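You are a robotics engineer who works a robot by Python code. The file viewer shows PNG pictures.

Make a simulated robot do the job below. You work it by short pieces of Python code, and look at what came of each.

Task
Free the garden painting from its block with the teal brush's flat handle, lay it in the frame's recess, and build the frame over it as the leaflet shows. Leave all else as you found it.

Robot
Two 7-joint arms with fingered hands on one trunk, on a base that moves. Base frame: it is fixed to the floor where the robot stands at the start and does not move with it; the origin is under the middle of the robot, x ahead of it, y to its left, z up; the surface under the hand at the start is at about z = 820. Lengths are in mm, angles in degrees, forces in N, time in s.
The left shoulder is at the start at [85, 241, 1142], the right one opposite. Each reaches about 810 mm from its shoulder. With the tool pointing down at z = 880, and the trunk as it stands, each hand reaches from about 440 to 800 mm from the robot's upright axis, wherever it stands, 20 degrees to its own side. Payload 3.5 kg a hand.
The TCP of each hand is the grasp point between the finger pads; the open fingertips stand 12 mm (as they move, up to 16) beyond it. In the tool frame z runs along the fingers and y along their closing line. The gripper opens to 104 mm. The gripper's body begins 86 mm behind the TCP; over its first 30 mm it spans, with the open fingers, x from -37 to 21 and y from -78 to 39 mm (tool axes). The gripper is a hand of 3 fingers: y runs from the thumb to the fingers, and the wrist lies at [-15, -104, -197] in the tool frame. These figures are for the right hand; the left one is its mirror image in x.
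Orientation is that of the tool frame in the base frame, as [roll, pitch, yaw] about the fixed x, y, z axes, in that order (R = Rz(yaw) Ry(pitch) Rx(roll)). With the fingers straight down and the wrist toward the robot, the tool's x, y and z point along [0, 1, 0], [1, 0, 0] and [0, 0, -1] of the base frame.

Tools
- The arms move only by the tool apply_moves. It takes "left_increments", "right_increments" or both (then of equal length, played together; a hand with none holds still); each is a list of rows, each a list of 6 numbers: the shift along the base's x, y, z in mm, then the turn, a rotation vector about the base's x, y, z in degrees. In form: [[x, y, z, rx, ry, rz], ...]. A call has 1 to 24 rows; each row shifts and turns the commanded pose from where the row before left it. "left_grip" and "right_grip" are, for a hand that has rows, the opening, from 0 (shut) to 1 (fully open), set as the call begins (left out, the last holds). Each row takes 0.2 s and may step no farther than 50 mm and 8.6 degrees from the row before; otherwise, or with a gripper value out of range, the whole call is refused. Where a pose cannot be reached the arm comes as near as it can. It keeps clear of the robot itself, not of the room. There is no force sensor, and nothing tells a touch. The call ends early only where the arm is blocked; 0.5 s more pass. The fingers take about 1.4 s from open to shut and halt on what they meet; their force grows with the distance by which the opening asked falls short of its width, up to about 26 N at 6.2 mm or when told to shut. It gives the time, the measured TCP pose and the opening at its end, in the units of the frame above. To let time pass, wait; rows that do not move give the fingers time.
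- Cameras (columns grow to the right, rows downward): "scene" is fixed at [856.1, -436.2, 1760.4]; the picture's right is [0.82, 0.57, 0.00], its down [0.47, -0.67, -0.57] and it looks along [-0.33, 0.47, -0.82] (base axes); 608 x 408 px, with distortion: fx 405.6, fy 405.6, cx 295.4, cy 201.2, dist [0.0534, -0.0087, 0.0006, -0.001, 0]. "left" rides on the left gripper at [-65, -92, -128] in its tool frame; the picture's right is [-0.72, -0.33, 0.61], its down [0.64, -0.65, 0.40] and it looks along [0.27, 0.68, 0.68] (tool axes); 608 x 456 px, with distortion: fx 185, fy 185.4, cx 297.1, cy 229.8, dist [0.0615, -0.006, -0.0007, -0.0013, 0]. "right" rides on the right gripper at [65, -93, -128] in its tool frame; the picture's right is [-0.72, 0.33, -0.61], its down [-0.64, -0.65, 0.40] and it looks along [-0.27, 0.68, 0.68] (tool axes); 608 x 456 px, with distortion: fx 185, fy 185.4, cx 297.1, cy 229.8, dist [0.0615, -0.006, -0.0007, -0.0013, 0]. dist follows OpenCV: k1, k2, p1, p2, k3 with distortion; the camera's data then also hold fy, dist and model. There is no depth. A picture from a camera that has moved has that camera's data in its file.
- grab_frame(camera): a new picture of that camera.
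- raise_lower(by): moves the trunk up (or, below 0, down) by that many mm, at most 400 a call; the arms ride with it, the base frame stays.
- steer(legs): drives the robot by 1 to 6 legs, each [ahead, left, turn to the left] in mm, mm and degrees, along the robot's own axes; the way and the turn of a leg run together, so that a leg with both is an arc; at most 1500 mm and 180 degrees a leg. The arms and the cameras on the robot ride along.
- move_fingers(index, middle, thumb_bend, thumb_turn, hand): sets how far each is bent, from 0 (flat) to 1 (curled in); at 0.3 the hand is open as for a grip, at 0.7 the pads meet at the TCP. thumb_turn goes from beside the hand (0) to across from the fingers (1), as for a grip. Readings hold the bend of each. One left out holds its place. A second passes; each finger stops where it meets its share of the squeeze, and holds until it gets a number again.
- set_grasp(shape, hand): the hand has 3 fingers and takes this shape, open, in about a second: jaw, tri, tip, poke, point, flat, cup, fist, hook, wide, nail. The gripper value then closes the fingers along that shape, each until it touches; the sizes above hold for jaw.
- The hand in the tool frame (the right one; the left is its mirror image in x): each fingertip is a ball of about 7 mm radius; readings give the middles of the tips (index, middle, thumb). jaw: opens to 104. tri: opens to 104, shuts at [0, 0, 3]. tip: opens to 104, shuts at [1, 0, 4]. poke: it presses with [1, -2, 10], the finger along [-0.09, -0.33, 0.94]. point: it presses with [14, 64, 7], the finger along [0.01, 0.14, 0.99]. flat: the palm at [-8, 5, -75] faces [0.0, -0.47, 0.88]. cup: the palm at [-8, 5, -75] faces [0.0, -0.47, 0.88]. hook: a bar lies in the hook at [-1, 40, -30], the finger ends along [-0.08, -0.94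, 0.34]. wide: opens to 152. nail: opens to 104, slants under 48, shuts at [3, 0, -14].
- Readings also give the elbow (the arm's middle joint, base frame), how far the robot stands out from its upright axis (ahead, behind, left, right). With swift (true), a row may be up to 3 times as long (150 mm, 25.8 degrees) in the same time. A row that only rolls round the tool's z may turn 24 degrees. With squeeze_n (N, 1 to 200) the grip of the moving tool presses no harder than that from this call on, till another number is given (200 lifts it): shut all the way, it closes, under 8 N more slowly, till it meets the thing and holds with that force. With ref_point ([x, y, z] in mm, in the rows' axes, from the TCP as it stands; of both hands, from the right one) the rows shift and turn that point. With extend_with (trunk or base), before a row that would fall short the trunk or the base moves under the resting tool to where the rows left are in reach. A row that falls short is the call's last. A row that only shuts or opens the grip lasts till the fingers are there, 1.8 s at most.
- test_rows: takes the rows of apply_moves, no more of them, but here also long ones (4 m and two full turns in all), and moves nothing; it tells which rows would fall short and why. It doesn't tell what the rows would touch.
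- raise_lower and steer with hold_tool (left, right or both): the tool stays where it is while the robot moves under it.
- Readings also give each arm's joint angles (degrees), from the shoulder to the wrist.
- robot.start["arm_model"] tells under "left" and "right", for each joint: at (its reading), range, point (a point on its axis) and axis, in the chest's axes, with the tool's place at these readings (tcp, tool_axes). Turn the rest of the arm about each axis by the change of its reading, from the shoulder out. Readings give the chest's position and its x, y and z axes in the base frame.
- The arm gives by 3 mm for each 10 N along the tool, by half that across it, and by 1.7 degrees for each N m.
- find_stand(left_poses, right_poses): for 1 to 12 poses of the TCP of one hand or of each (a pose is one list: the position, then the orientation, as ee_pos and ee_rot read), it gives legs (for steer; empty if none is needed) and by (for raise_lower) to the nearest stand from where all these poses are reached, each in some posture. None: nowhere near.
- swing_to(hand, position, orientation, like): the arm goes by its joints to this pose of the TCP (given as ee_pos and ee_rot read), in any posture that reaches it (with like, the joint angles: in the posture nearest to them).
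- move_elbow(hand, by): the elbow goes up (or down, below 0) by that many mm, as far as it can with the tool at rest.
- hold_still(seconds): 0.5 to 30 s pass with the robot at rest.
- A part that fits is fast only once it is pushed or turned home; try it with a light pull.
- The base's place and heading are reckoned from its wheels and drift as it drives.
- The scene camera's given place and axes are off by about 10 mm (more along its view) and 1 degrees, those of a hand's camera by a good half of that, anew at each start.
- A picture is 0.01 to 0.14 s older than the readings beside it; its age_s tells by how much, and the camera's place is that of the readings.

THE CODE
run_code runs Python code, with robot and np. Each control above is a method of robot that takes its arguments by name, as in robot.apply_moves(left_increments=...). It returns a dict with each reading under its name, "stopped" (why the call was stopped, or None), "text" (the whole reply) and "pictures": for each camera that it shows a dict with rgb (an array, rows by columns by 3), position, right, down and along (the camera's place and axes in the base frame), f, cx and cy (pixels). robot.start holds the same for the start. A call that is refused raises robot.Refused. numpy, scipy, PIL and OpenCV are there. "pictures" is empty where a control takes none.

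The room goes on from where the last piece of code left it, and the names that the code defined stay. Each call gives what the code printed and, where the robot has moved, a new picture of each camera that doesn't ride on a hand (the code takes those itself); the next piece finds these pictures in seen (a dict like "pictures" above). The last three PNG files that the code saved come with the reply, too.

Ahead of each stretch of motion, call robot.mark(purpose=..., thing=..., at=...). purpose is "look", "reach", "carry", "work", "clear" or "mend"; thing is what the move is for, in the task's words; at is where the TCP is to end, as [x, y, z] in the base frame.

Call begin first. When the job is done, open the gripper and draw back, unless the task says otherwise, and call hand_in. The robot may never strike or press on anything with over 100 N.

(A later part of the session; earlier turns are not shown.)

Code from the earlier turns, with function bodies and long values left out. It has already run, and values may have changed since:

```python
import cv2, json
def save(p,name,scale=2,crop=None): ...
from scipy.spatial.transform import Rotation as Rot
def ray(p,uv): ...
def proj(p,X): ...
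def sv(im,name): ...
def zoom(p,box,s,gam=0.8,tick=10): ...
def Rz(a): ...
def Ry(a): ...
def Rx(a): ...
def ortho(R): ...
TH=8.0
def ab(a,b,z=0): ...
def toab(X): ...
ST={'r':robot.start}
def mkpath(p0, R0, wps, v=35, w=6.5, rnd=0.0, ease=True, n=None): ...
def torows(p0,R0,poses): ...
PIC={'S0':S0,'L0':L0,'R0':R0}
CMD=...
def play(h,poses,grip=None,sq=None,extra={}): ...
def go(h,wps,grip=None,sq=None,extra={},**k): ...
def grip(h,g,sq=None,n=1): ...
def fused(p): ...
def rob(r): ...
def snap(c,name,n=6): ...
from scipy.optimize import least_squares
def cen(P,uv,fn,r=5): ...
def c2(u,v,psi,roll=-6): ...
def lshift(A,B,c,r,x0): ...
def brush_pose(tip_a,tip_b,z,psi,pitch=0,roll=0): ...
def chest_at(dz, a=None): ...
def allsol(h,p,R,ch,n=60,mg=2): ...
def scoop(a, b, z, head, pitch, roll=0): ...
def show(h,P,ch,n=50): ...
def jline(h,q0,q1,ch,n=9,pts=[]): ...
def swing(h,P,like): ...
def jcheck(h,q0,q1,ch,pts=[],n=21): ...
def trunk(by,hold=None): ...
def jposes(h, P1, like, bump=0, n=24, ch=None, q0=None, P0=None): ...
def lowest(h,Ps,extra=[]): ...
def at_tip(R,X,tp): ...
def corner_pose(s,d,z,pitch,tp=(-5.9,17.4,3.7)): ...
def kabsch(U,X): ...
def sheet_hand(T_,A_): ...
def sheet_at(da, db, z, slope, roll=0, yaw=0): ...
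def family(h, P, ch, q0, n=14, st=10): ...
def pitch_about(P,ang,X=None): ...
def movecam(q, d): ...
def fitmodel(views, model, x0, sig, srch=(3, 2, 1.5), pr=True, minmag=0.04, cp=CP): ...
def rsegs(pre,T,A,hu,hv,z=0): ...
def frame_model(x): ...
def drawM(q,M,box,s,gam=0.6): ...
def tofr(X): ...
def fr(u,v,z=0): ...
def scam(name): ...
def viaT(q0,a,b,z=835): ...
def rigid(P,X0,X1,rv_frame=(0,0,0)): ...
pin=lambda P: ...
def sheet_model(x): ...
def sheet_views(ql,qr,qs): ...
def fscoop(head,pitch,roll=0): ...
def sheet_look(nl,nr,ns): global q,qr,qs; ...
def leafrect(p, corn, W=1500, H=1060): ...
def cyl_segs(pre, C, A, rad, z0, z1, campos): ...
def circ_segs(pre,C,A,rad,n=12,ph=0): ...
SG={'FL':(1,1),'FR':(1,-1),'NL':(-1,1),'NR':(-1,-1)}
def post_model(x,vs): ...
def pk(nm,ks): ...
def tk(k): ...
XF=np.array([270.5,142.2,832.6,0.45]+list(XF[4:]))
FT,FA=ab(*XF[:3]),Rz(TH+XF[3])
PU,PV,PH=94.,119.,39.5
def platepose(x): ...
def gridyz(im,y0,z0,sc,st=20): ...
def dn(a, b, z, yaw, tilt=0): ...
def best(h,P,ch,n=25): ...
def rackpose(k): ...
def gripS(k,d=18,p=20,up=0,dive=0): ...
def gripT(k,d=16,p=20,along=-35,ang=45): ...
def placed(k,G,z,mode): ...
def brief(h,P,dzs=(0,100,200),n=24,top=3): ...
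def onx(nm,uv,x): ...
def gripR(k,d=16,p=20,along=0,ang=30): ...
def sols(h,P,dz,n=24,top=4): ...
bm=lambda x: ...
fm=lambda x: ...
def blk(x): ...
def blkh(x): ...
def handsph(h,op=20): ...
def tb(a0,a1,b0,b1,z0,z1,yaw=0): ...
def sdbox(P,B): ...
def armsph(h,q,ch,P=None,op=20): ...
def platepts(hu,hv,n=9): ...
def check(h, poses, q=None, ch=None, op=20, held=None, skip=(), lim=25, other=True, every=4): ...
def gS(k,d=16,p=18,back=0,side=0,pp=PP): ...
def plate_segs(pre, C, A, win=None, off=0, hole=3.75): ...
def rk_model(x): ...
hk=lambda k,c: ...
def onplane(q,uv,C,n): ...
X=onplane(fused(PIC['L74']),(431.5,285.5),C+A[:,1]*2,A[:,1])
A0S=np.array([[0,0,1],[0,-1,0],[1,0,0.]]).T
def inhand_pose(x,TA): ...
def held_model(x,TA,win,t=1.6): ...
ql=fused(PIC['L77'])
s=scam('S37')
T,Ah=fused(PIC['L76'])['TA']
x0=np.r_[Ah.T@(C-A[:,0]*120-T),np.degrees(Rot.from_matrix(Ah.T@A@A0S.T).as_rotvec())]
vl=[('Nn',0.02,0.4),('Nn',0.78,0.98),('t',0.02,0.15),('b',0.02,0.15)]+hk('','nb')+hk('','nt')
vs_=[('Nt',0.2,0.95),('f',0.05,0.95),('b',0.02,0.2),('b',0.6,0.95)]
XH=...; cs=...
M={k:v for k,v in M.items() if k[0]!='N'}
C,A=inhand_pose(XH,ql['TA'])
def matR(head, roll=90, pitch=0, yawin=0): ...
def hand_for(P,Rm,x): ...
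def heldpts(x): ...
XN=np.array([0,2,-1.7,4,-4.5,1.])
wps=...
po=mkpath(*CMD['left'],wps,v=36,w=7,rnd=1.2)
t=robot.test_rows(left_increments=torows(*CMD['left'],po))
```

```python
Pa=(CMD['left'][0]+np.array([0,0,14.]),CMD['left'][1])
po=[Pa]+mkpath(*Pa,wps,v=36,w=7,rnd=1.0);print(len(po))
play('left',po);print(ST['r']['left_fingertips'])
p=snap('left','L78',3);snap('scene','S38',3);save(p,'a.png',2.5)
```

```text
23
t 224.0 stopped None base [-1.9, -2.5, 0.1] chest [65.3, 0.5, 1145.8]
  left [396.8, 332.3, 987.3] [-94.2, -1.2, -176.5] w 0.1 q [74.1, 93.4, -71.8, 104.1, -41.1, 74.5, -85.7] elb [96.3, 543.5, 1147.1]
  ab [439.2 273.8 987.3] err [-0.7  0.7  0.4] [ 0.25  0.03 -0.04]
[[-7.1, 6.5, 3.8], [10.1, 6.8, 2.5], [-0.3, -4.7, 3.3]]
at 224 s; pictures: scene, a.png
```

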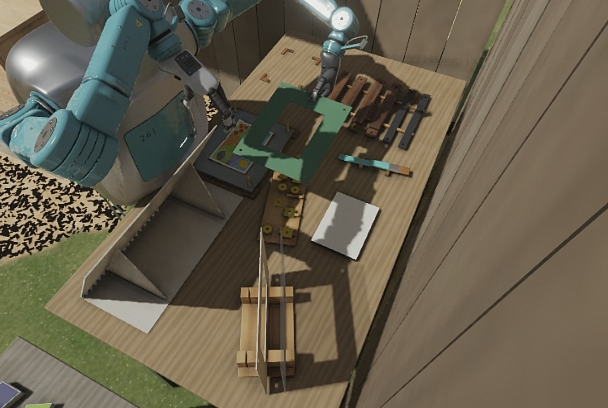

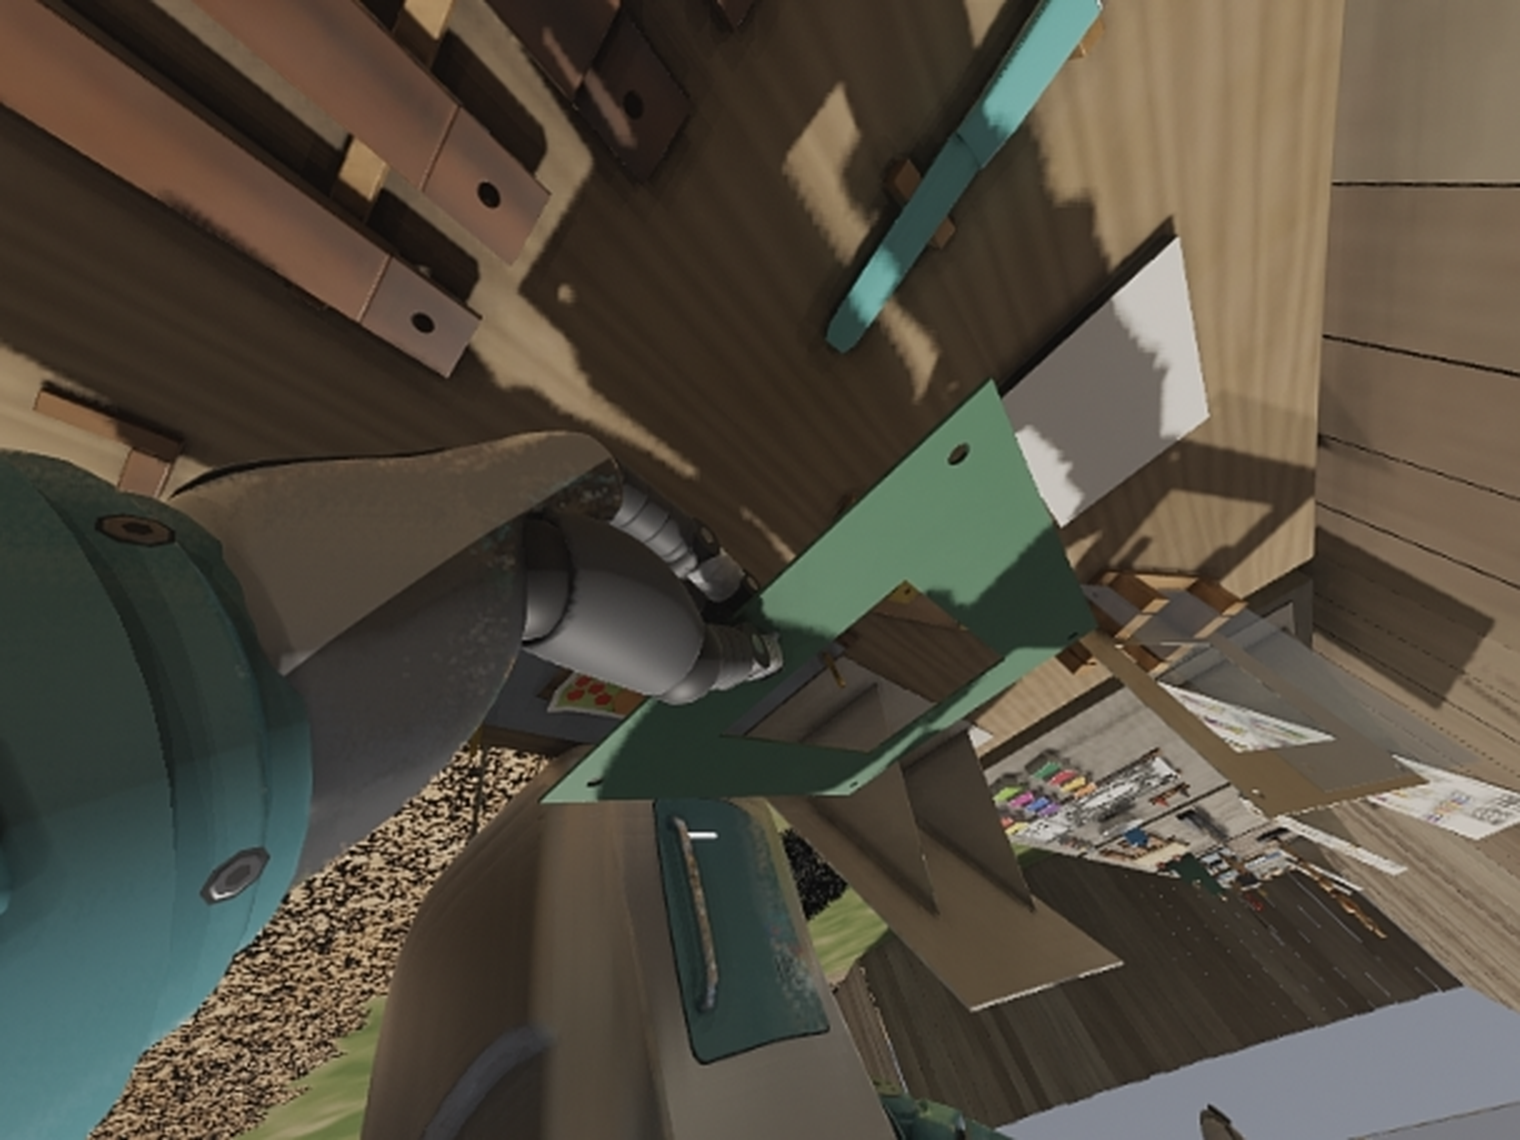

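```python
ql=fused(PIC['L78']);s=scam('S38')
def pnp_held(q,pts,x0,t=1.6):
    def res(x):
        C,A=inhand_pose(x,q['TA']);return np.concatenate([proj(q,[C+A@np.array([l,t/2,u])])[0]-np.array(uv) for (l,u),uv in pts])
    so=least_squares(res,x0);print('pnp',np.round(so.x,1),np.round(so.fun,1));return so.x
x0=pnp_held(ql,[((-135,-110),(992/2.5-.3,380/2.5-.3)),((-135,110),(541/2.5-.3,803/2.5-.3)),((135,110),(855/2.5-.3,795/2.5-.3)),((135,-110),(1095/2.5-.3,630/2.5-.3))],XH)
vl=[('Nn',0.02,0.4),('Nn',0.78,0.98),('t',0.02,0.98),('b',0.02,0.98),('f',0.05,0.95),('wn',0.05,0.35),('wb',0.05,0.95),('wt',0.05,0.95)]+hk('','nb')
vs_=[('t',0.05,0.95),('Nf',0.05,0.95),('b',0.05,0.95),('n',0.05,0.35),('n',0.65,0.95)]
x,cs=fitmodel([(ql,vl,4,0.3),(s,vs_,6,0.2)],lambda x:held_model(x[:6],ql['TA'],x[6:8]),np.r_[x0,80,55],[2,2,2,3,3,3,2,2],srch=(3,2,1.2),cp={'left':(0.1,0.03),'scene':(1.5,0.1)})
XH=x[:6];WING=x[6:8]
M=held_model(XH,ql['TA'],WING);M={k:v for k,v in M.items() if k[0]!='N'}
sv(np.hstack([drawM(cs[0],M,(200,140,450,340),4),drawM(cs[1],M,(225,80,365,200),4).repeat(1,0)[:480].repeat(1,1) if False else cv2.resize(drawM(cs[1],M,(225,70,365,200),4),(560,800))]),'a.png')
```

```text
pnp [-0.2  1.4  0.  -3.6 -3.5 -0.3] [-0.2  0.   0.6  0.1 -2.1  0.8  1.  -0.9]
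x [-0.38, 1.48, 0.31, -3.92, -3.78, -0.19, 81.12, 54.13]
sd [0.21, 0.22, 0.33, 0.06, 0.06, 0.08, 0.5, 0.17]
    left [-0.0, 0.01, -0.0, -0.0, -0.0, 0.0] [0.75, -0.14, -0.13, -0.03, -0.03, -0.02, 0.1, 0.34, -0.0, 0.19, 0.62, 0.63, 0.56, -0.01, -0.43, -0.12]
    scene [0.82, -1.8, 0.13, -0.06, -0.01, -0.01] [0.02, -0.36, -0.02, 0.05, 0.17]
at 224 s; pictures: a.png
```

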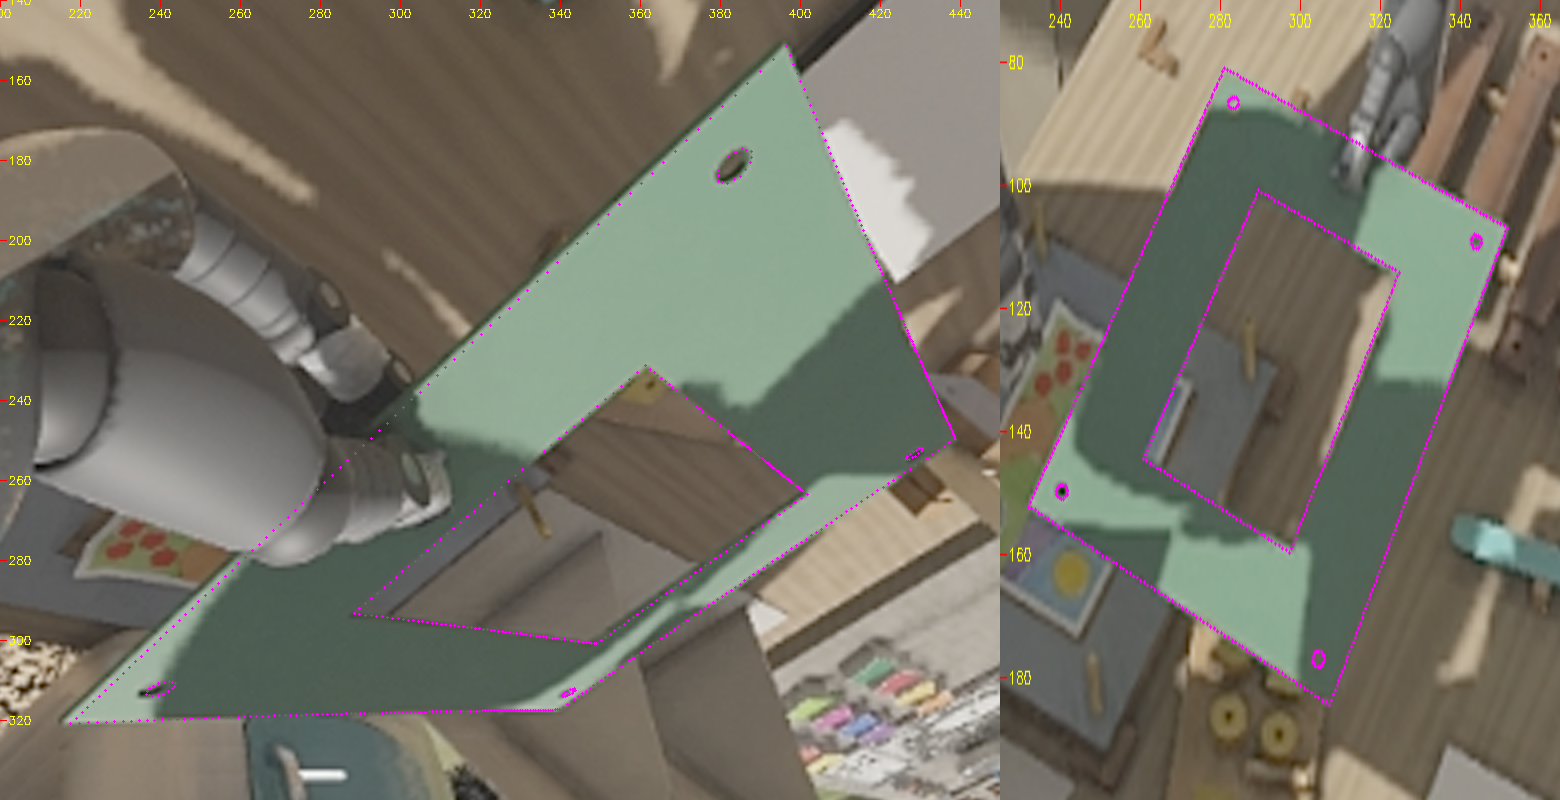

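```python
x0=XH.copy();x0[2]=-2
vl=[('Nn',0.02,0.4),('Nn',0.78,0.98),('n',0.02,0.4),('t',0.02,0.98),('b',0.02,0.98),('f',0.05,0.95),('wn',0.05,0.35),('wb',0.05,0.95),('wt',0.05,0.95)]
x,cs=fitmodel([(ql,vl[:2]+vl[3:],4,0.3)],lambda x:held_model(x[:6],ql['TA'],x[6:8]),np.r_[x0,80,55],[2,2,2,3,3,3,2,2],srch=(3,2,1.2),cp={'left':(0.1,0.03),'scene':(1.5,0.1)})
M=held_model(x[:6],ql['TA'],x[6:8]);M={k:v for k,v in M.items() if k[0]!='N' or k=='Nn'}
sv(np.hstack([drawM(cs[0],M,(205,270,275,330),10),drawM(cs[0],M,(350,145,420,205),10)]),'a.png')
```

```text
x [-0.28, 1.17, 0.62, -4.02, -3.72, -0.04, 82.07, 54.41]
sd [0.26, 0.25, 0.36, 0.06, 0.07, 0.11, 0.49, 0.21]
    left [-0.0, 0.01, -0.0, 0.0, 0.0, -0.0] [0.14, -0.29, -0.15, 0.01, -0.05, -0.05, 0.1, 0.58]
at 224 s; pictures: a.png
```

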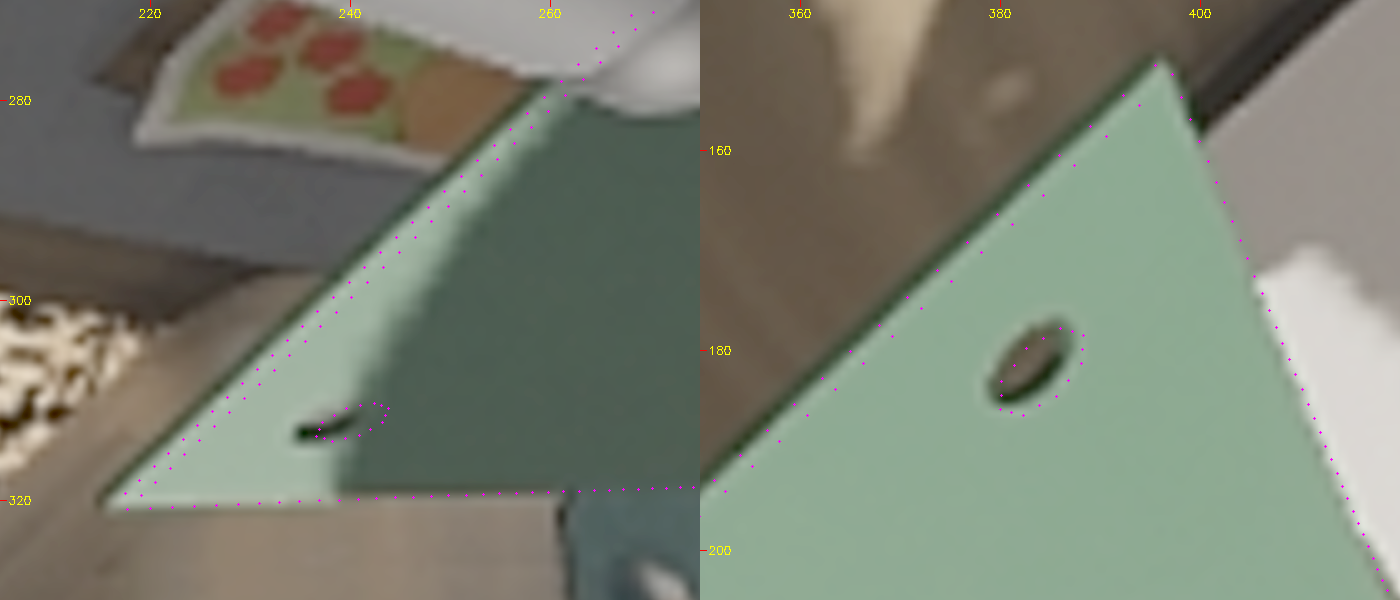

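```python
x0=XH.copy();x0[2]=-2
vl=[('n',0.02,0.4),('n',0.8,0.98),('t',0.02,0.98),('b',0.02,0.98),('f',0.05,0.95),('wn',0.05,0.35),('wb',0.05,0.95),('wt',0.05,0.95)]
x,cs=fitmodel([(ql,vl,4,0.3),(s,vs_,6,0.2)],lambda x:held_model(x[:6],ql['TA'],x[6:8]),np.r_[x0,80,55],[2,2,2,3,3,3,2,2],srch=(2,1.5,1.2),cp={'left':(0.1,0.03),'scene':(1.5,0.1)})
XH=x[:6];WING=x[6:8]
M=held_model(x[:6],ql['TA'],x[6:8]);M={k:v for k,v in M.items() if k[0]!='N' or k=='Nn'}
sv(np.vstack([np.hstack([drawM(cs[0],M,(205,270,275,330),10),drawM(cs[0],M,(350,145,420,205),10)]),np.hstack([drawM(cs[0],M,(320,280,390,330),10),drawM(cs[0],M,(380,225,450,275),10)])]),'a.png')
C,A=inhand_pose(XH,ql['TA']);print(np.round(toab(C),1),np.round(toab(A.T),3))
```

```text
x [-0.05, 1.12, -1.2, -3.92, -3.74, 0.01, 80.34, 54.52]
sd [0.23, 0.24, 0.34, 0.06, 0.06, 0.1, 0.47, 0.2]
    left [-0.0, 0.01, -0.0, -0.0, -0.0, 0.0] [0.1, -0.31, -0.12, -0.05, 0.0, 0.0, 0.08, 0.61]
    scene [0.21, -1.01, 0.05, -0.01, -0.01, -0.02] [-0.02, -0.31, 0.02, 0.11, 0.12]
[438.3 155.1 970.2] [[-0.015 -0.99  -0.142]
 [ 0.011 -0.142  0.99 ]
 [-1.     0.013  0.013]]
at 224 s; pictures: a.png
```

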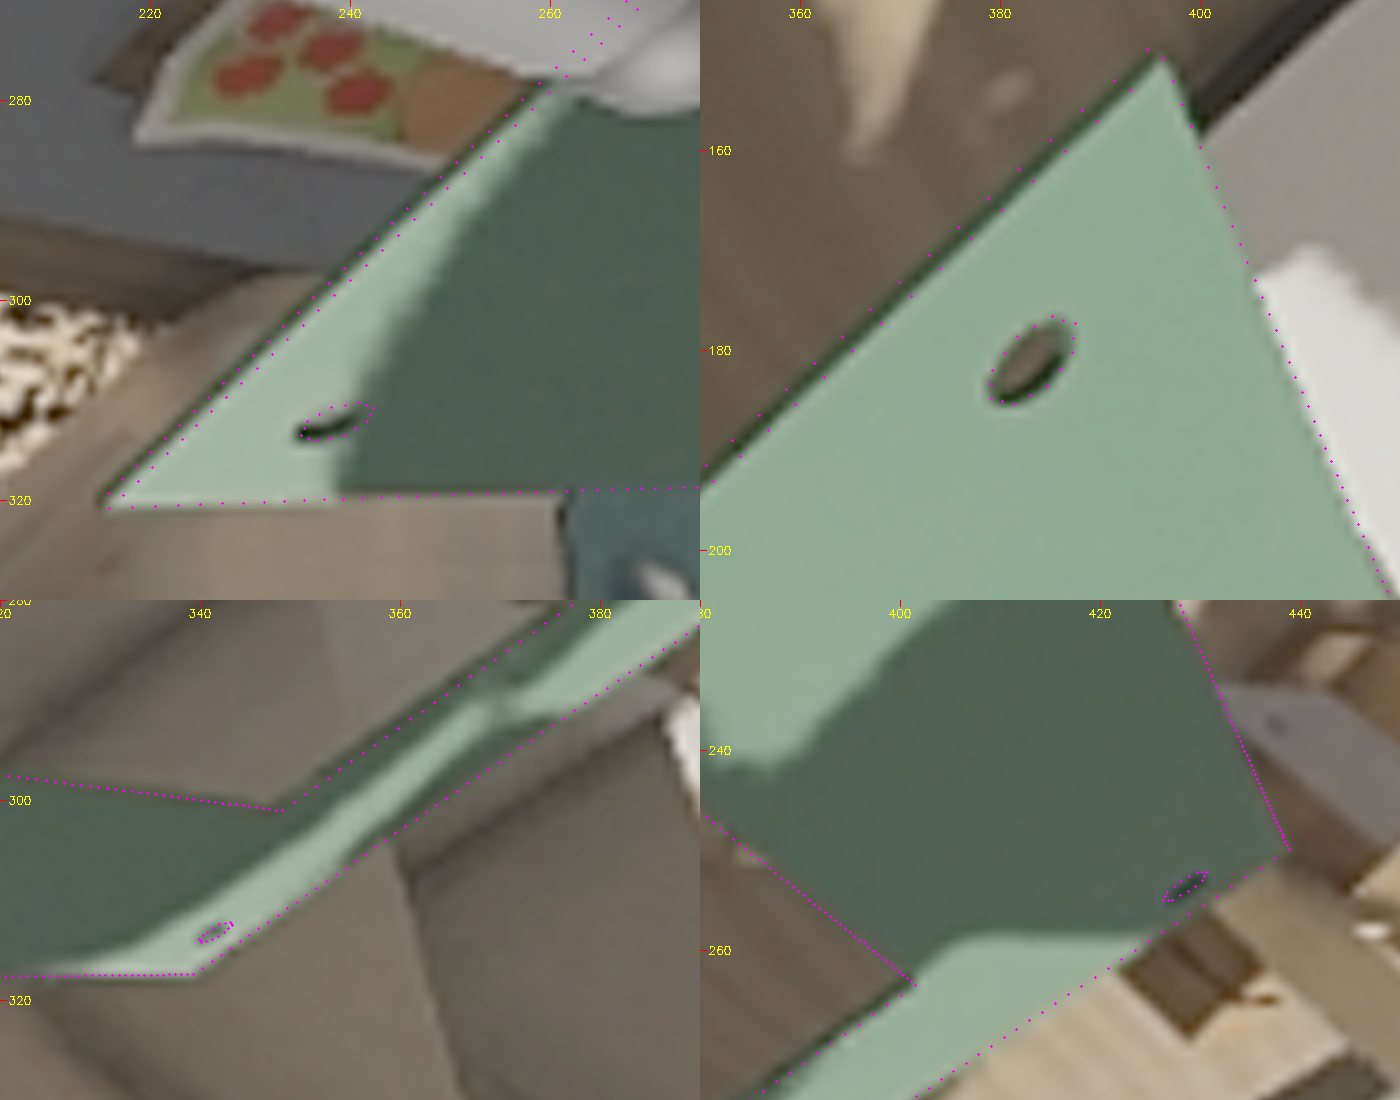

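```python
def over(z,du=0,dv=0,pitch=0.7,yaw=0,x=None,roll=0):
    # mat with its mid-plane at height z under the pinch; holes over the posts
    x=XH if x is None else x
    return hand_for(fr(du,120+dv,z-XF[2]),matR(-90+XF[3]+yaw,90+roll,pitch),x)
for dz in (0,50,100): sols('left',over(868),dz,top=2)
trunk(100,'left')
wps=[over(935,60,10,0),over(884)]
po=mkpath(*CMD['left'],wps,v=28,w=4,rnd=1.2);print(len(po))
check('left',po,op=0,held=heldpts(XH),skip=('green',),every=3)
t=robot.test_rows(left_increments=torows(*CMD['left'],po));print(t['text'][:200])
```

```text
0 [-40, 38, 41, 122, 110, -91, 88] m22 elb [-13. 449. 983.]
    0 [57, 108, -101, 122, -26, 48, -130] m22 elb [ 106.  526. 1184.]
    50 [30, 98, -84, 113, -16, 44, -141] m30 elb [ 143.  528. 1205.]
    50 [-34, 36, 32, 113, -77, 92, -96] m23 elb [ -10.  435. 1002.]
    100 [24, 88, -81, 103, -17, 44, -142] m29 elb [ 146.  526. 1208.]
    100 [-37, 83, -15, 103, -27, 46, -134] m28 elb [ 121.  528. 1193.]
t 226.3 stopped None base [-1.9, -2.5, 0.1] chest [34.1, -0.3, 1247.2]
  left [397.8, 330.4, 985.7] [-94.1, -1.3, -176.6] w 0.1 q [65.1, 82.2, -82.3, 91.7, -41.6, 66.3, -98.0] elb [116.4, 535.0, 1210.8]
  right [346.2, -1.7, 1258.2] [179.8, -0.1, 90.0] w 103.6 q [118.5, 10.7, -65.7, 115.6, 85.9, -115.2, 101.0] elb [326.3, -270.7, 1372.5]
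  ab [ 342.6  -49.9 1258.2] err [-0.8  1.6  0.1] [-0.03 -0.2  -0.  ]
9
   0 [429 273 982] [  58   83  -77   93  -41   65 -100] 0.001
   3 [361 272 951] [  32   90  -66  101  -29   56 -117] 0.0
   6 [295 266 907] [  25   91  -75  105  -20   47 -135] 0.0
   8 [269 261 885] [  16   90  -72  105  -17   44 -141] 0.0
  clearances {'leaflet': (15.5, 8, 'held'), 'postFL': (18.1, 8, 'held'), 'postFR': (16.3, 8, 'held'), 'postNL': (18.1, 8, 'held'), 'postNR': (16.3, 8, 'held'), 'table': (20.1, 8, 'h13'), 'frame': (20.4, 8, 'h6')}
every row is in reach
left fingertips at the last pose, as now bent (base frame): [[238.0, 292.0, 881.0], [221.0, 290.0, 880.0], [232.0, 292.0, 891.0]]
at 226 s; pictures: scene
```

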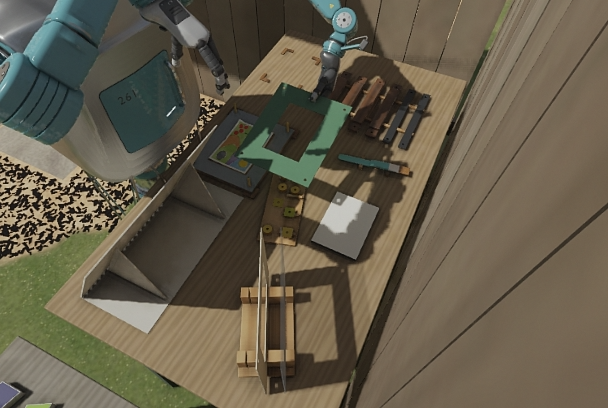

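```python
play('left',po);print(ST['r']['left_fingertips'])
p=snap('left','L79',4);snap('scene','S39',4);snap('right','R13',4);save(p,'a.png',2.5);save(PIC['R13'],'b.png',5,crop=(0,200,250,456));sv(zoom(scam('S39'),(180,85,320,210),8,0.7),'c.png')
```

```text
t 228.5 stopped None base [-1.9, -2.5, 0.1] chest [34.0, -0.4, 1247.2]
  left [231.2, 296.6, 886.7] [-86.8, -0.1, -175.1] w 0.1 q [42.4, 90.4, -98.4, 105.7, -17.3, 43.9, -140.8] elb [66.2, 541.3, 1222.3]
  ab [270.2 261.5 886.7] err [0.8 0.5 1.5] [0.02 0.17 0.19]
[[-4.4, 4.9, 3.6], [10.1, 5.8, 3.9], [0.8, -4.7, 2.2]]
at 229 s; pictures: scene, a.png, b.png, c.png
```

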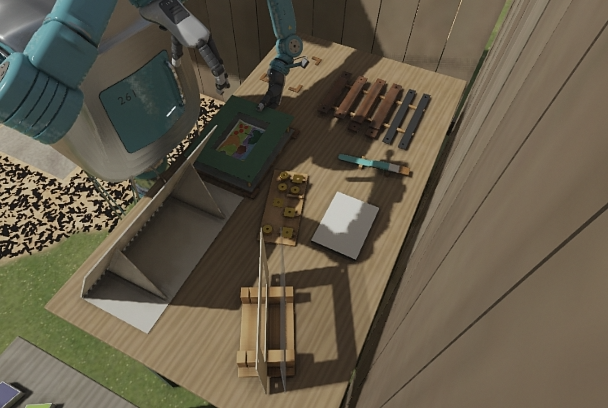

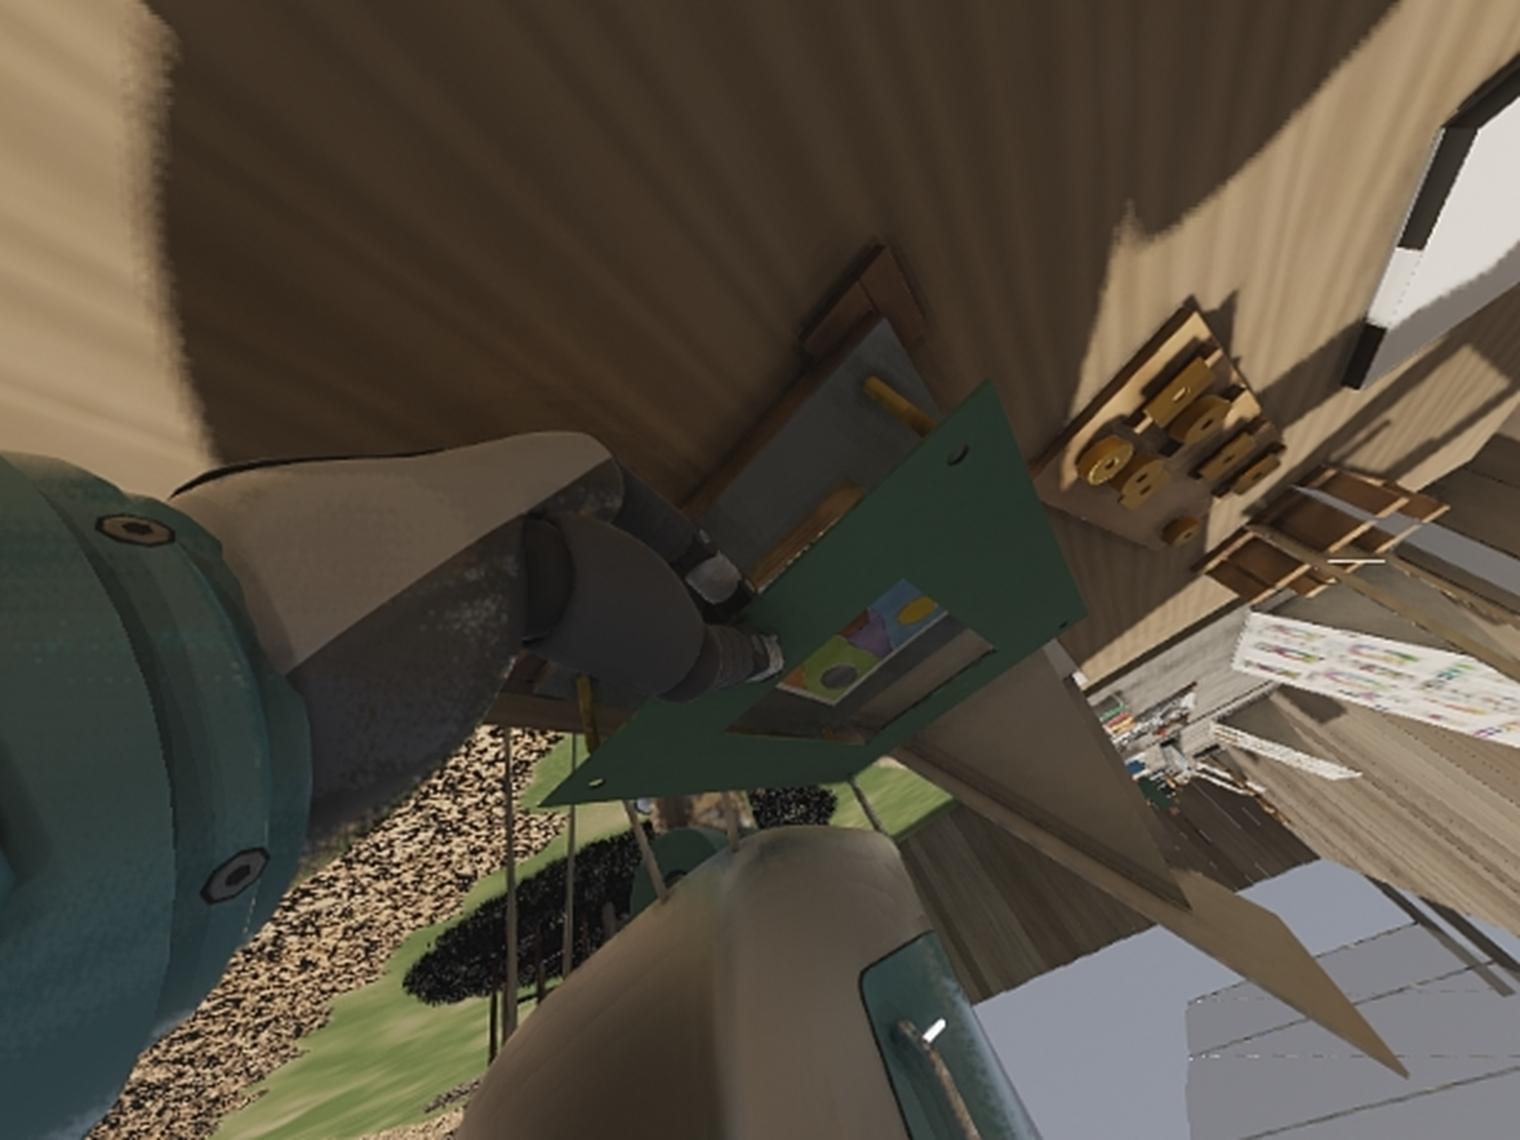

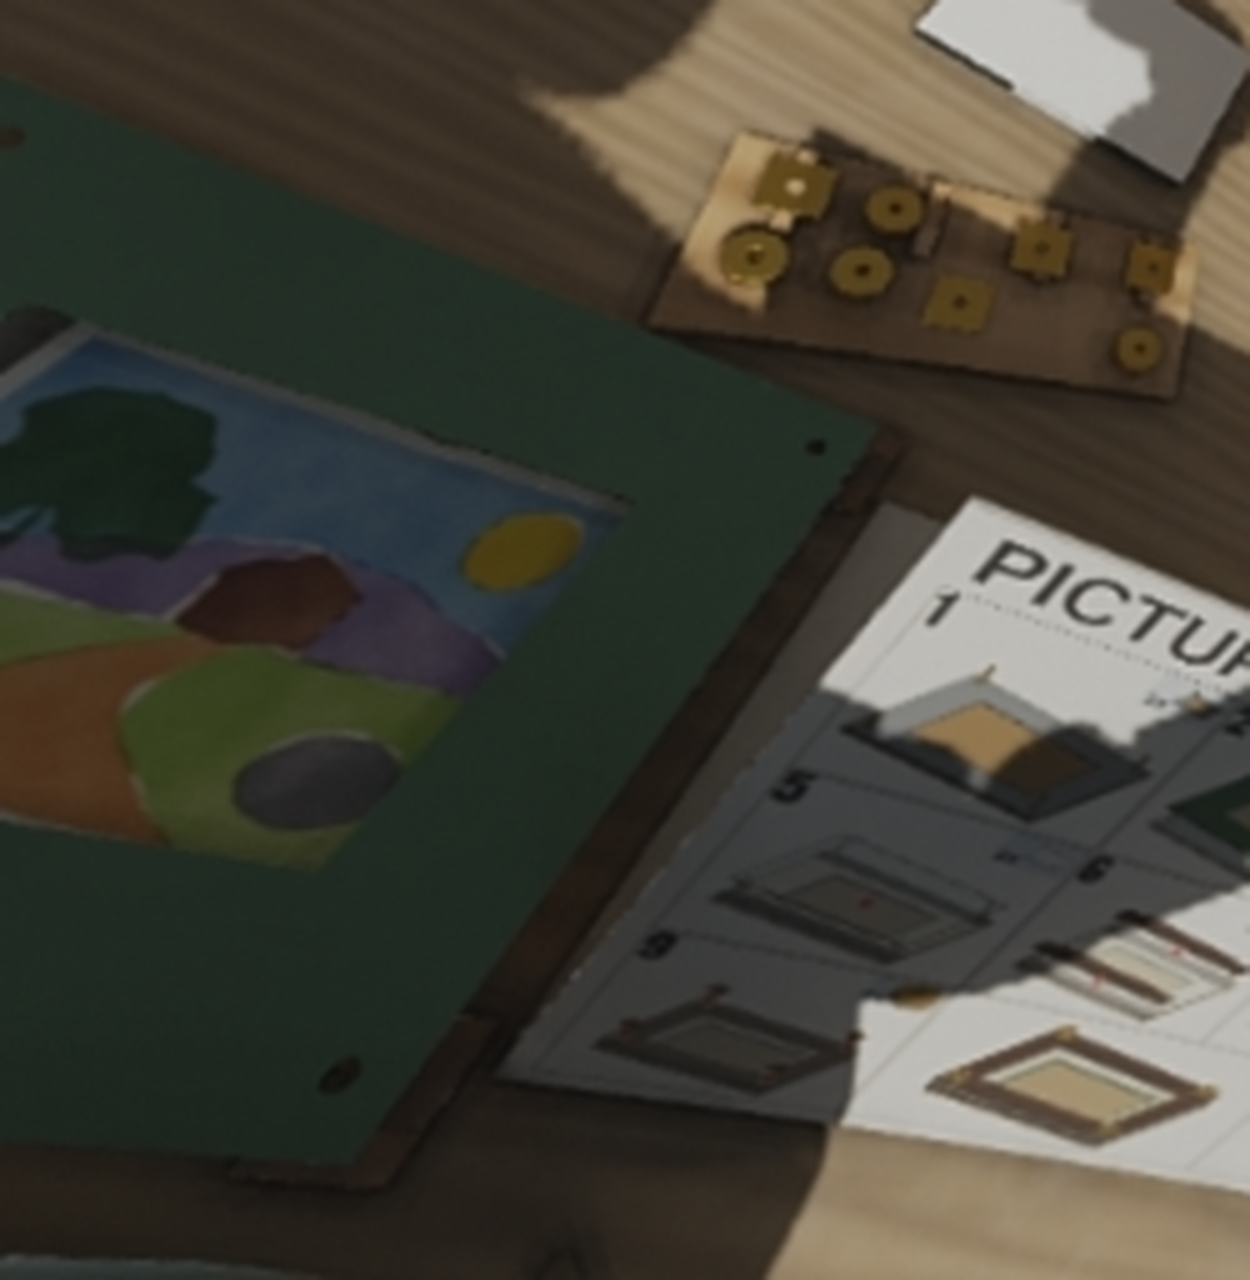

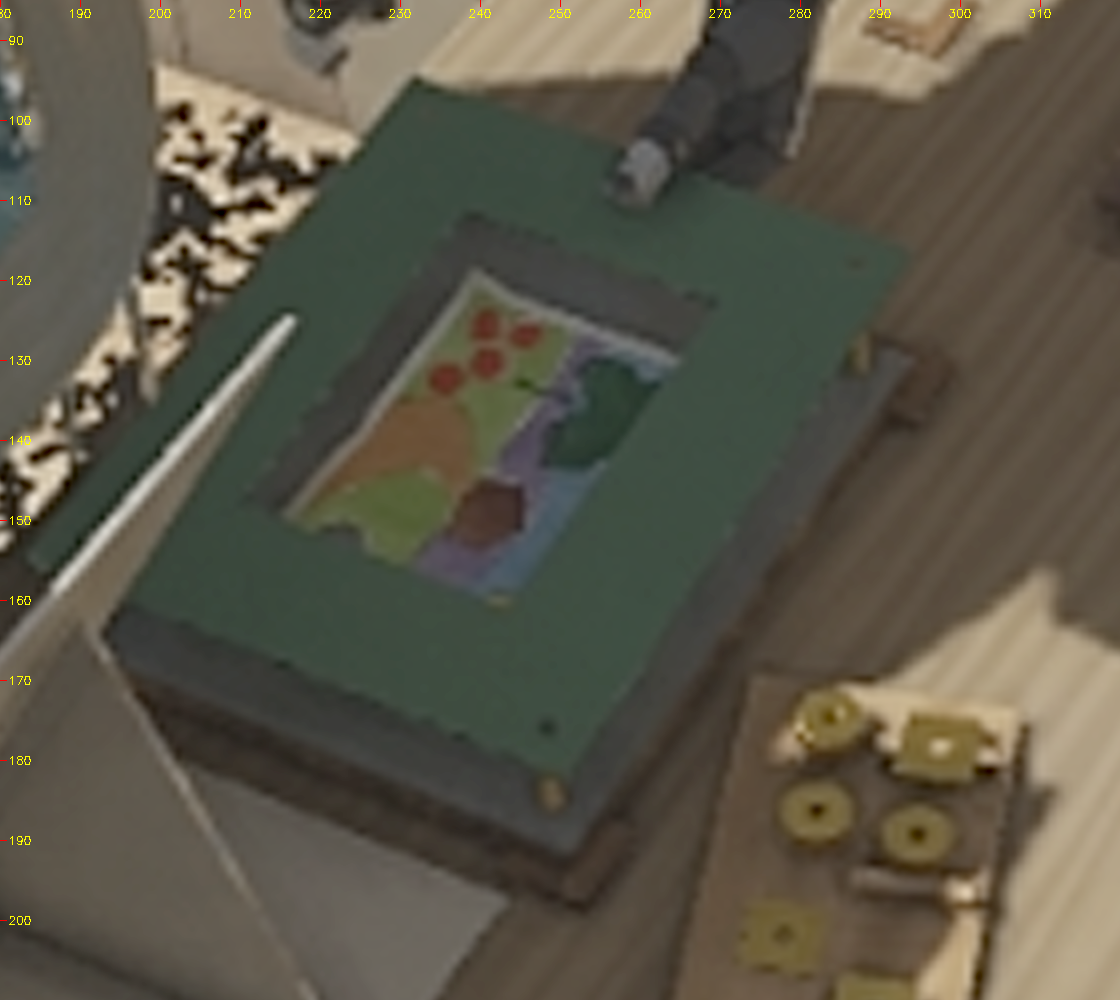

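```python
def flat_pose(x): # centre u,v,z (frame axes, z absolute), yaw, pitch (far/right end down), roll
    return fr(x[0],x[1],x[2]-XF[2]),matR(-90+XF[3]+x[3],90+x[5],x[4])
def flat_x(C,A):
    so=least_squares(lambda x:np.r_[flat_pose(x)[0]-C,100*(flat_pose(x)[1]-A).ravel()],[0,0,880,0,0,0]);return so.x
def base_model(vs,z0=3,ztop=0):
    M=rsegs('o',FT,FA,110,135,ztop);M.update(rsegs('r',FT,FA,65.85,91.05))
    for k,(su,sv_) in SG.items():
        for nm,c in vs.items(): M.update(cyl_segs(nm+k,fr(su*PU,sv_*PV),FA,3.0,0,PH,np.array(c['position'])))
    return M
def flat_model(x,vs,win,t=1.6,ztop=0):
    C,A=flat_pose(x);return {**plate_segs('',C,A,win=win,off=t/2),**plate_segs('N',C,A,win=win,off=-t/2),**base_model(vs,ztop=ztop)}
def hole_off(x,t=1.6):
    C,A=flat_pose(x);o={}
    for k,(l,u) in {'FL':(-119,-94),'NL':(-119,94),'FR':(119,-94),'NR':(119,94)}.items():
        X=tofr(C+A@np.array([l,-t/2,u]));o[k]=np.round([X[0]-SG[k][0]*PU,X[1]-SG[k][1]*PV,X[2]-PH],1).tolist()
    print('holes - posts (u,v,gap)',o);return o
def pseg(nm,k,z0,z1): return [(nm+k+s,z0/PH,z1/PH) for s in 'ab']
ql=fused(PIC['L79']);s=scam('S39');vs={'L':ql,'S':s}
x0=flat_x(*inhand_pose(XH,ql['TA']));print(np.round(x0,2))
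vl=[('Nn',0.02,0.38),('Nn',0.8,0.98),('t',0.02,0.6),('b',0.02,0.98),('f',0.05,0.95),('wn',0.05,0.35),('wb',0.05,0.95),('wt',0.05,0.95),('oL',0.6,0.98),('oF',0.86,0.99)]+pseg('L','FL',3,26)+pseg('L','NL',8,28)+hk('','nb')
vs_=[('t',0.03,0.45),('b',0.03,0.97),('f',0.03,0.75),('n',0.03,0.3),('n',0.65,0.95),('wt',0.1,0.9),('wn',0.1,0.9),('wb',0.15,0.9),('wf',0.1,0.9),('oF',0.03,0.97),('oR',0.3,0.97)]
xm,cs=fitmodel([(ql,vl,4,0.3),(s,vs_,6,0.2)],lambda x:flat_model(x,vs,(80,55)),x0,[3,3,5,2,3,3],srch=(4,2,1.2),minmag=0.03)
hole_off(xm)
M=flat_model(xm,vs,(80,55));M={k:v for k,v in M.items() if (k[0]!='N' or k=='Nn') and k[0]!='S'}
sv(np.hstack([drawM(cs[0],M,(200,110,450,340),4,0.5),drawM(cs[1],M,(180,85,310,200),8,0.5)[:920,:]]),'a.png')
```

```text
[ 7.900e-01  1.800e-01  8.843e+02  6.000e-02  6.900e-01 -2.300e-01]
x [-0.21, 1.62, 880.65, 0.43, 2.73, -0.24]
sd [0.2, 0.26, 0.31, 0.09, 0.1, 0.11]
    left [-0.74, 0.18, -0.51, -0.03, 0.08, -0.04] [-0.01, -0.16, -0.04, -0.03, 0.02, -0.04, 0.09, 0.85, -0.12, -0.08, 0.24, -0.09, -0.4, -0.46, 0.4, 0.2, -0.02, 0.26, 0.08, -0.22, 0.47, 0.41]
    scene [-0.26, 0.0, 0.09, 0.01, 0.01, 0.01] [-0.13, -0.03, -0.02, 0.03, -0.02, 0.16, 0.07, -0.11, -0.03, -0.07, -0.01]
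holes - posts (u,v,gap) {'FL': [-1.1, 2.2, 13.0], 'NL': [-1.1, 0.8, 13.8], 'FR': [0.7, 2.5, 1.7], 'NR': [0.7, 1.1, 2.5]}
at 229 s; pictures: none, as the robot has not moved
```

```python
i1=drawM(cs[0],M,(200,110,450,340),5,0.5);print(i1.shape);sv(i1,'d.png')
i2=drawM(cs[1],M,(180,85,310,200),8,0.5);sv(i2,'e.png')
```

```text
(1150, 1250, 3)
at 229 s; pictures: d.png, e.png
```

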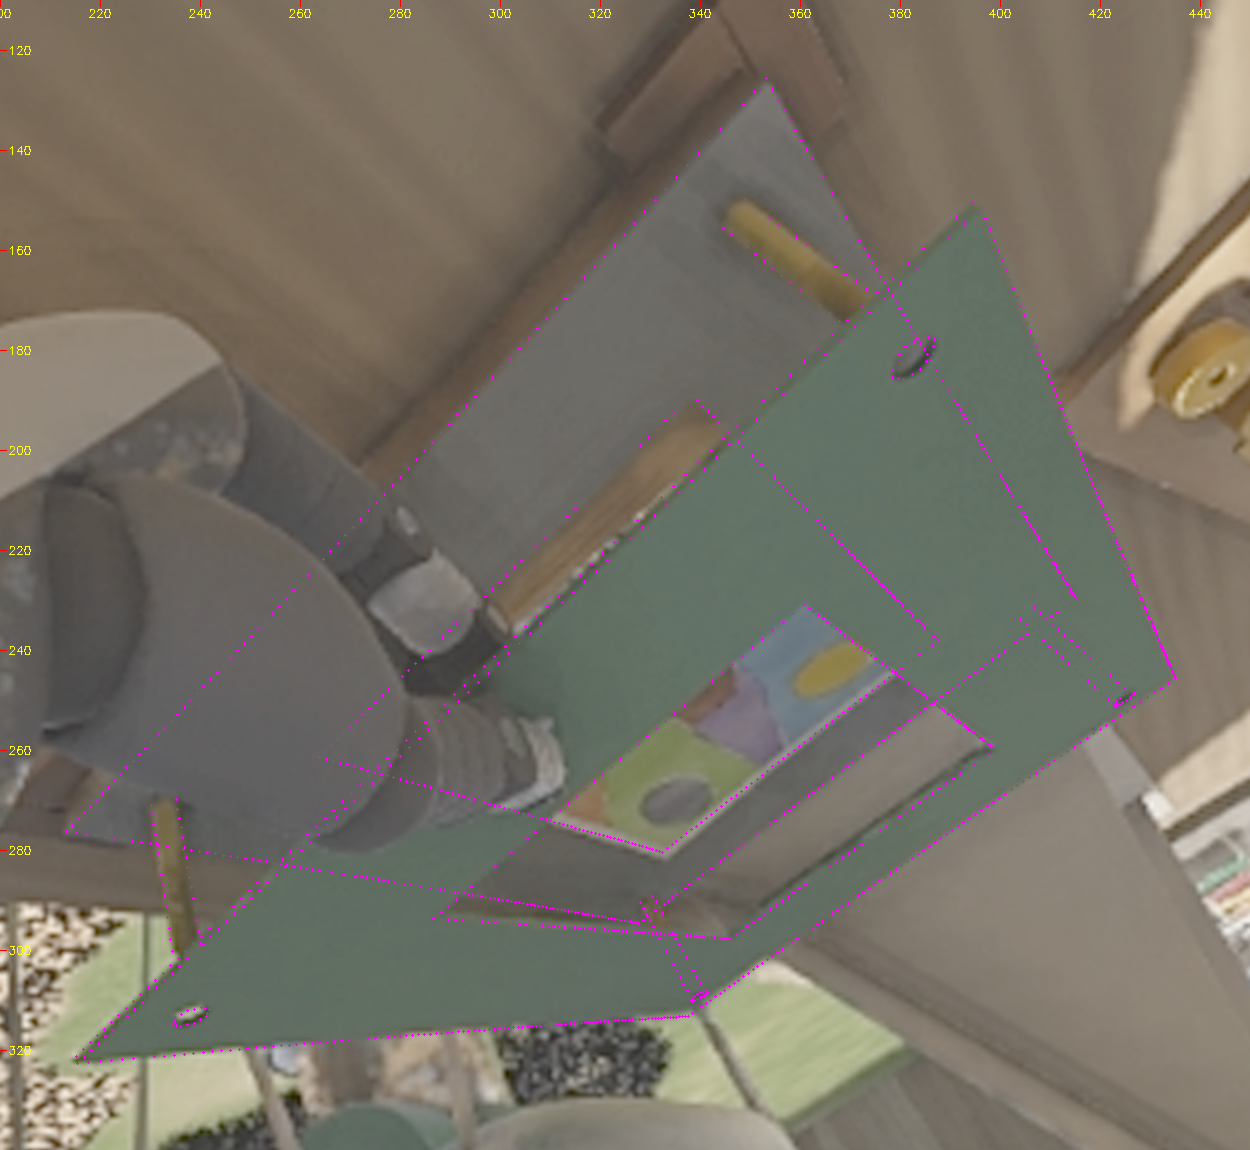

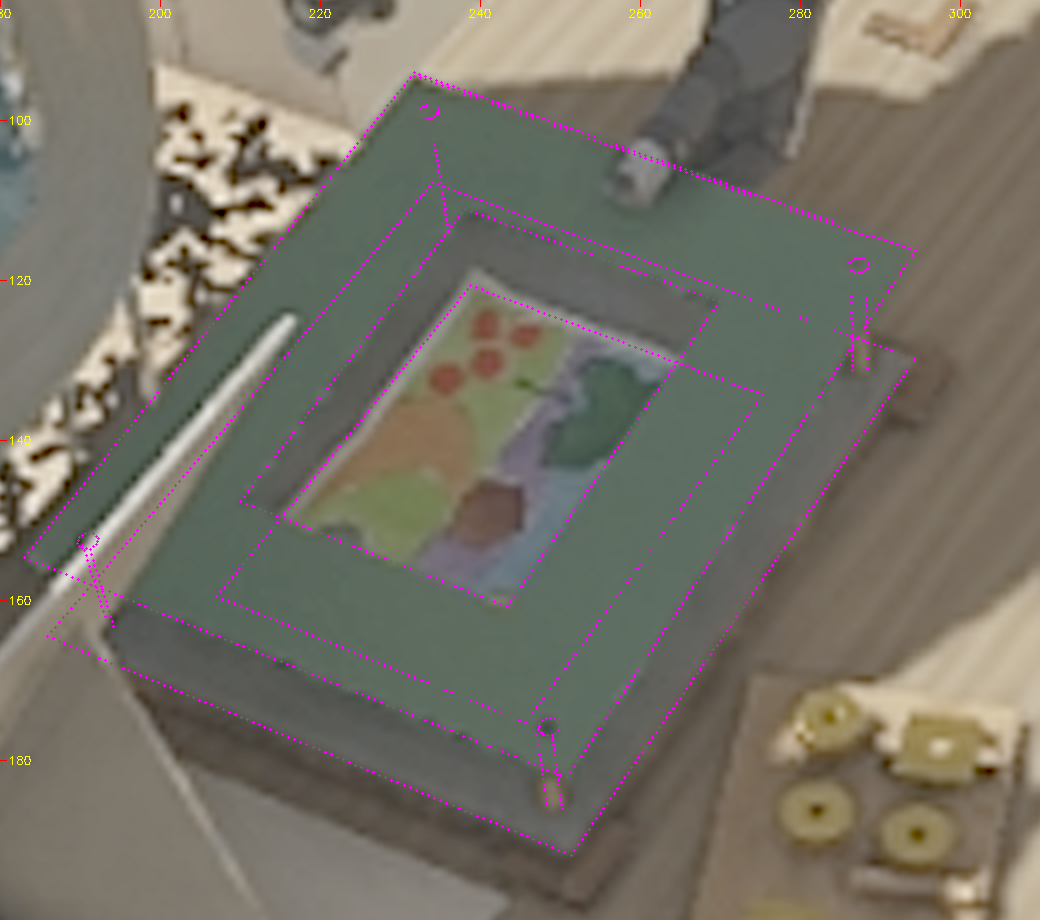

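```python
def shift_to(xc,xt,gain=1.0):
    C0,A0=flat_pose(xc);C1,A1=flat_pose(np.array(xc)+(np.array(xt)-np.array(xc))*gain);D=A1@A0.T
    return C1+D@(CMD['left'][0]-C0),ortho(D@CMD['left'][1])
NP=[80,40,14]
def shot(cams_='LS',n=4):
    o=[]
    for c in cams_:
        i='LSR'.index(c);nm=c+str(NP[i]);NP[i]+=1;snap({'L':'left','S':'scene','R':'right'}[c],nm,n);o.append(scam(nm) if c=='S' else fused(PIC[nm]));o[-1]['name']=nm
    print([x['name'] for x in o]);return o
def matlook(xprev,TAprev,win,t=1.6,vl_=None,vs__=None,ztop=0,srch=(3,2,1.2)):
    ql,s,qr=shot('LSR');vs={'L':ql,'S':s}
    C,A=flat_pose(xprev);D=ql['TA'][1]@TAprev[1].T;x0=flat_x(ql['TA'][0]+D@(C-TAprev[0]),D@A)
    xm,cs=fitmodel([(ql,vl_ or vl,4,0.3),(s,vs__ or vs_,6,0.2)],lambda x:flat_model(x,vs,win,t,ztop),x0,[3,3,5,2,3,3],srch=srch,minmag=0.03)
    hole_off(xm,t);M=flat_model(xm,vs,win,t,ztop);M={k:v for k,v in M.items() if (k[0]!='N' or k=='Nn') and k[0]!='S'}
    sv(drawM(cs[0],M,(200,110,450,340),4.4,0.5),ql['name']+'.png')
    C,A=flat_pose(xm);ims=[]
    for c,ks in ((cs[0],('FL','NL','FR','NR')),(qr,('FL','FR','NR')),(s,('FR',))):
        for k in ks:
            u=proj(c,[fr(SG[k][0]*PU,SG[k][1]*PV,PH)])[0];x0_,y0_=int(np.clip(u[0]-11,0,586)),int(np.clip(u[1]-11,0,430));ims.append(zoom(c,(x0_,y0_,x0_+22,y0_+22),15,0.45))
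    sv(np.vstack([np.hstack(ims[:4]),np.hstack(ims[4:])]),qr['name']+'.png')
    return xm,cs[0]['TA']
TAm=cs[0]['TA']
xt=xm.copy();xt[[0,1,3]]=0;xt[2]+=0.5
play('left',[shift_to(xm,xt,0.6),shift_to(xm,xt)])
xm,TAm=matlook(xm,TAm,(80,55))
```

```text
t 229.1 stopped None base [-1.9, -2.5, 0.1] chest [34.0, -0.4, 1247.2]
  left [231.9, 294.3, 884.9] [-86.9, -0.2, -175.9] w 0.1 q [42.6, 90.1, -98.1, 105.8, -18.3, 43.8, -139.8] elb [68.5, 540.6, 1222.3]
  ab [270.6 259.2 884.9] err [ 0.1 -0.3 -0.8] [ 0.13  0.26 -0.18]
['L80', 'S40', 'R14']
x [-0.18, -0.49, 877.23, 0.06, 3.94, -0.45]
sd [0.2, 0.27, 0.32, 0.09, 0.1, 0.12]
    left [-1.08, 0.04, -0.46, 0.15, 0.17, 0.09] [-0.05, -0.17, -0.05, -0.04, 0.11, -0.02, 0.0, 0.68, -0.06, -0.09, 0.36, 0.06, -0.19, 0.11, 0.31, 0.13, -0.16, 0.08, -0.41, 0.1, 0.51, 0.42]
    scene [-2.28, 1.76, -0.7, -0.06, 0.02, -0.06] [-0.57, 0.09, 0.05, -0.28, -0.27, 0.29, 0.24, -0.02, 0.01, 0.07, -0.08]
holes - posts (u,v,gap) {'FL': [-0.3, -0.6, 11.8], 'NL': [-0.3, -0.9, 13.2], 'FR': [-0.1, -0.0, -4.6], 'NR': [-0.1, -0.3, -3.1]}
at 229 s; pictures: scene, L80.png, R14.png
```

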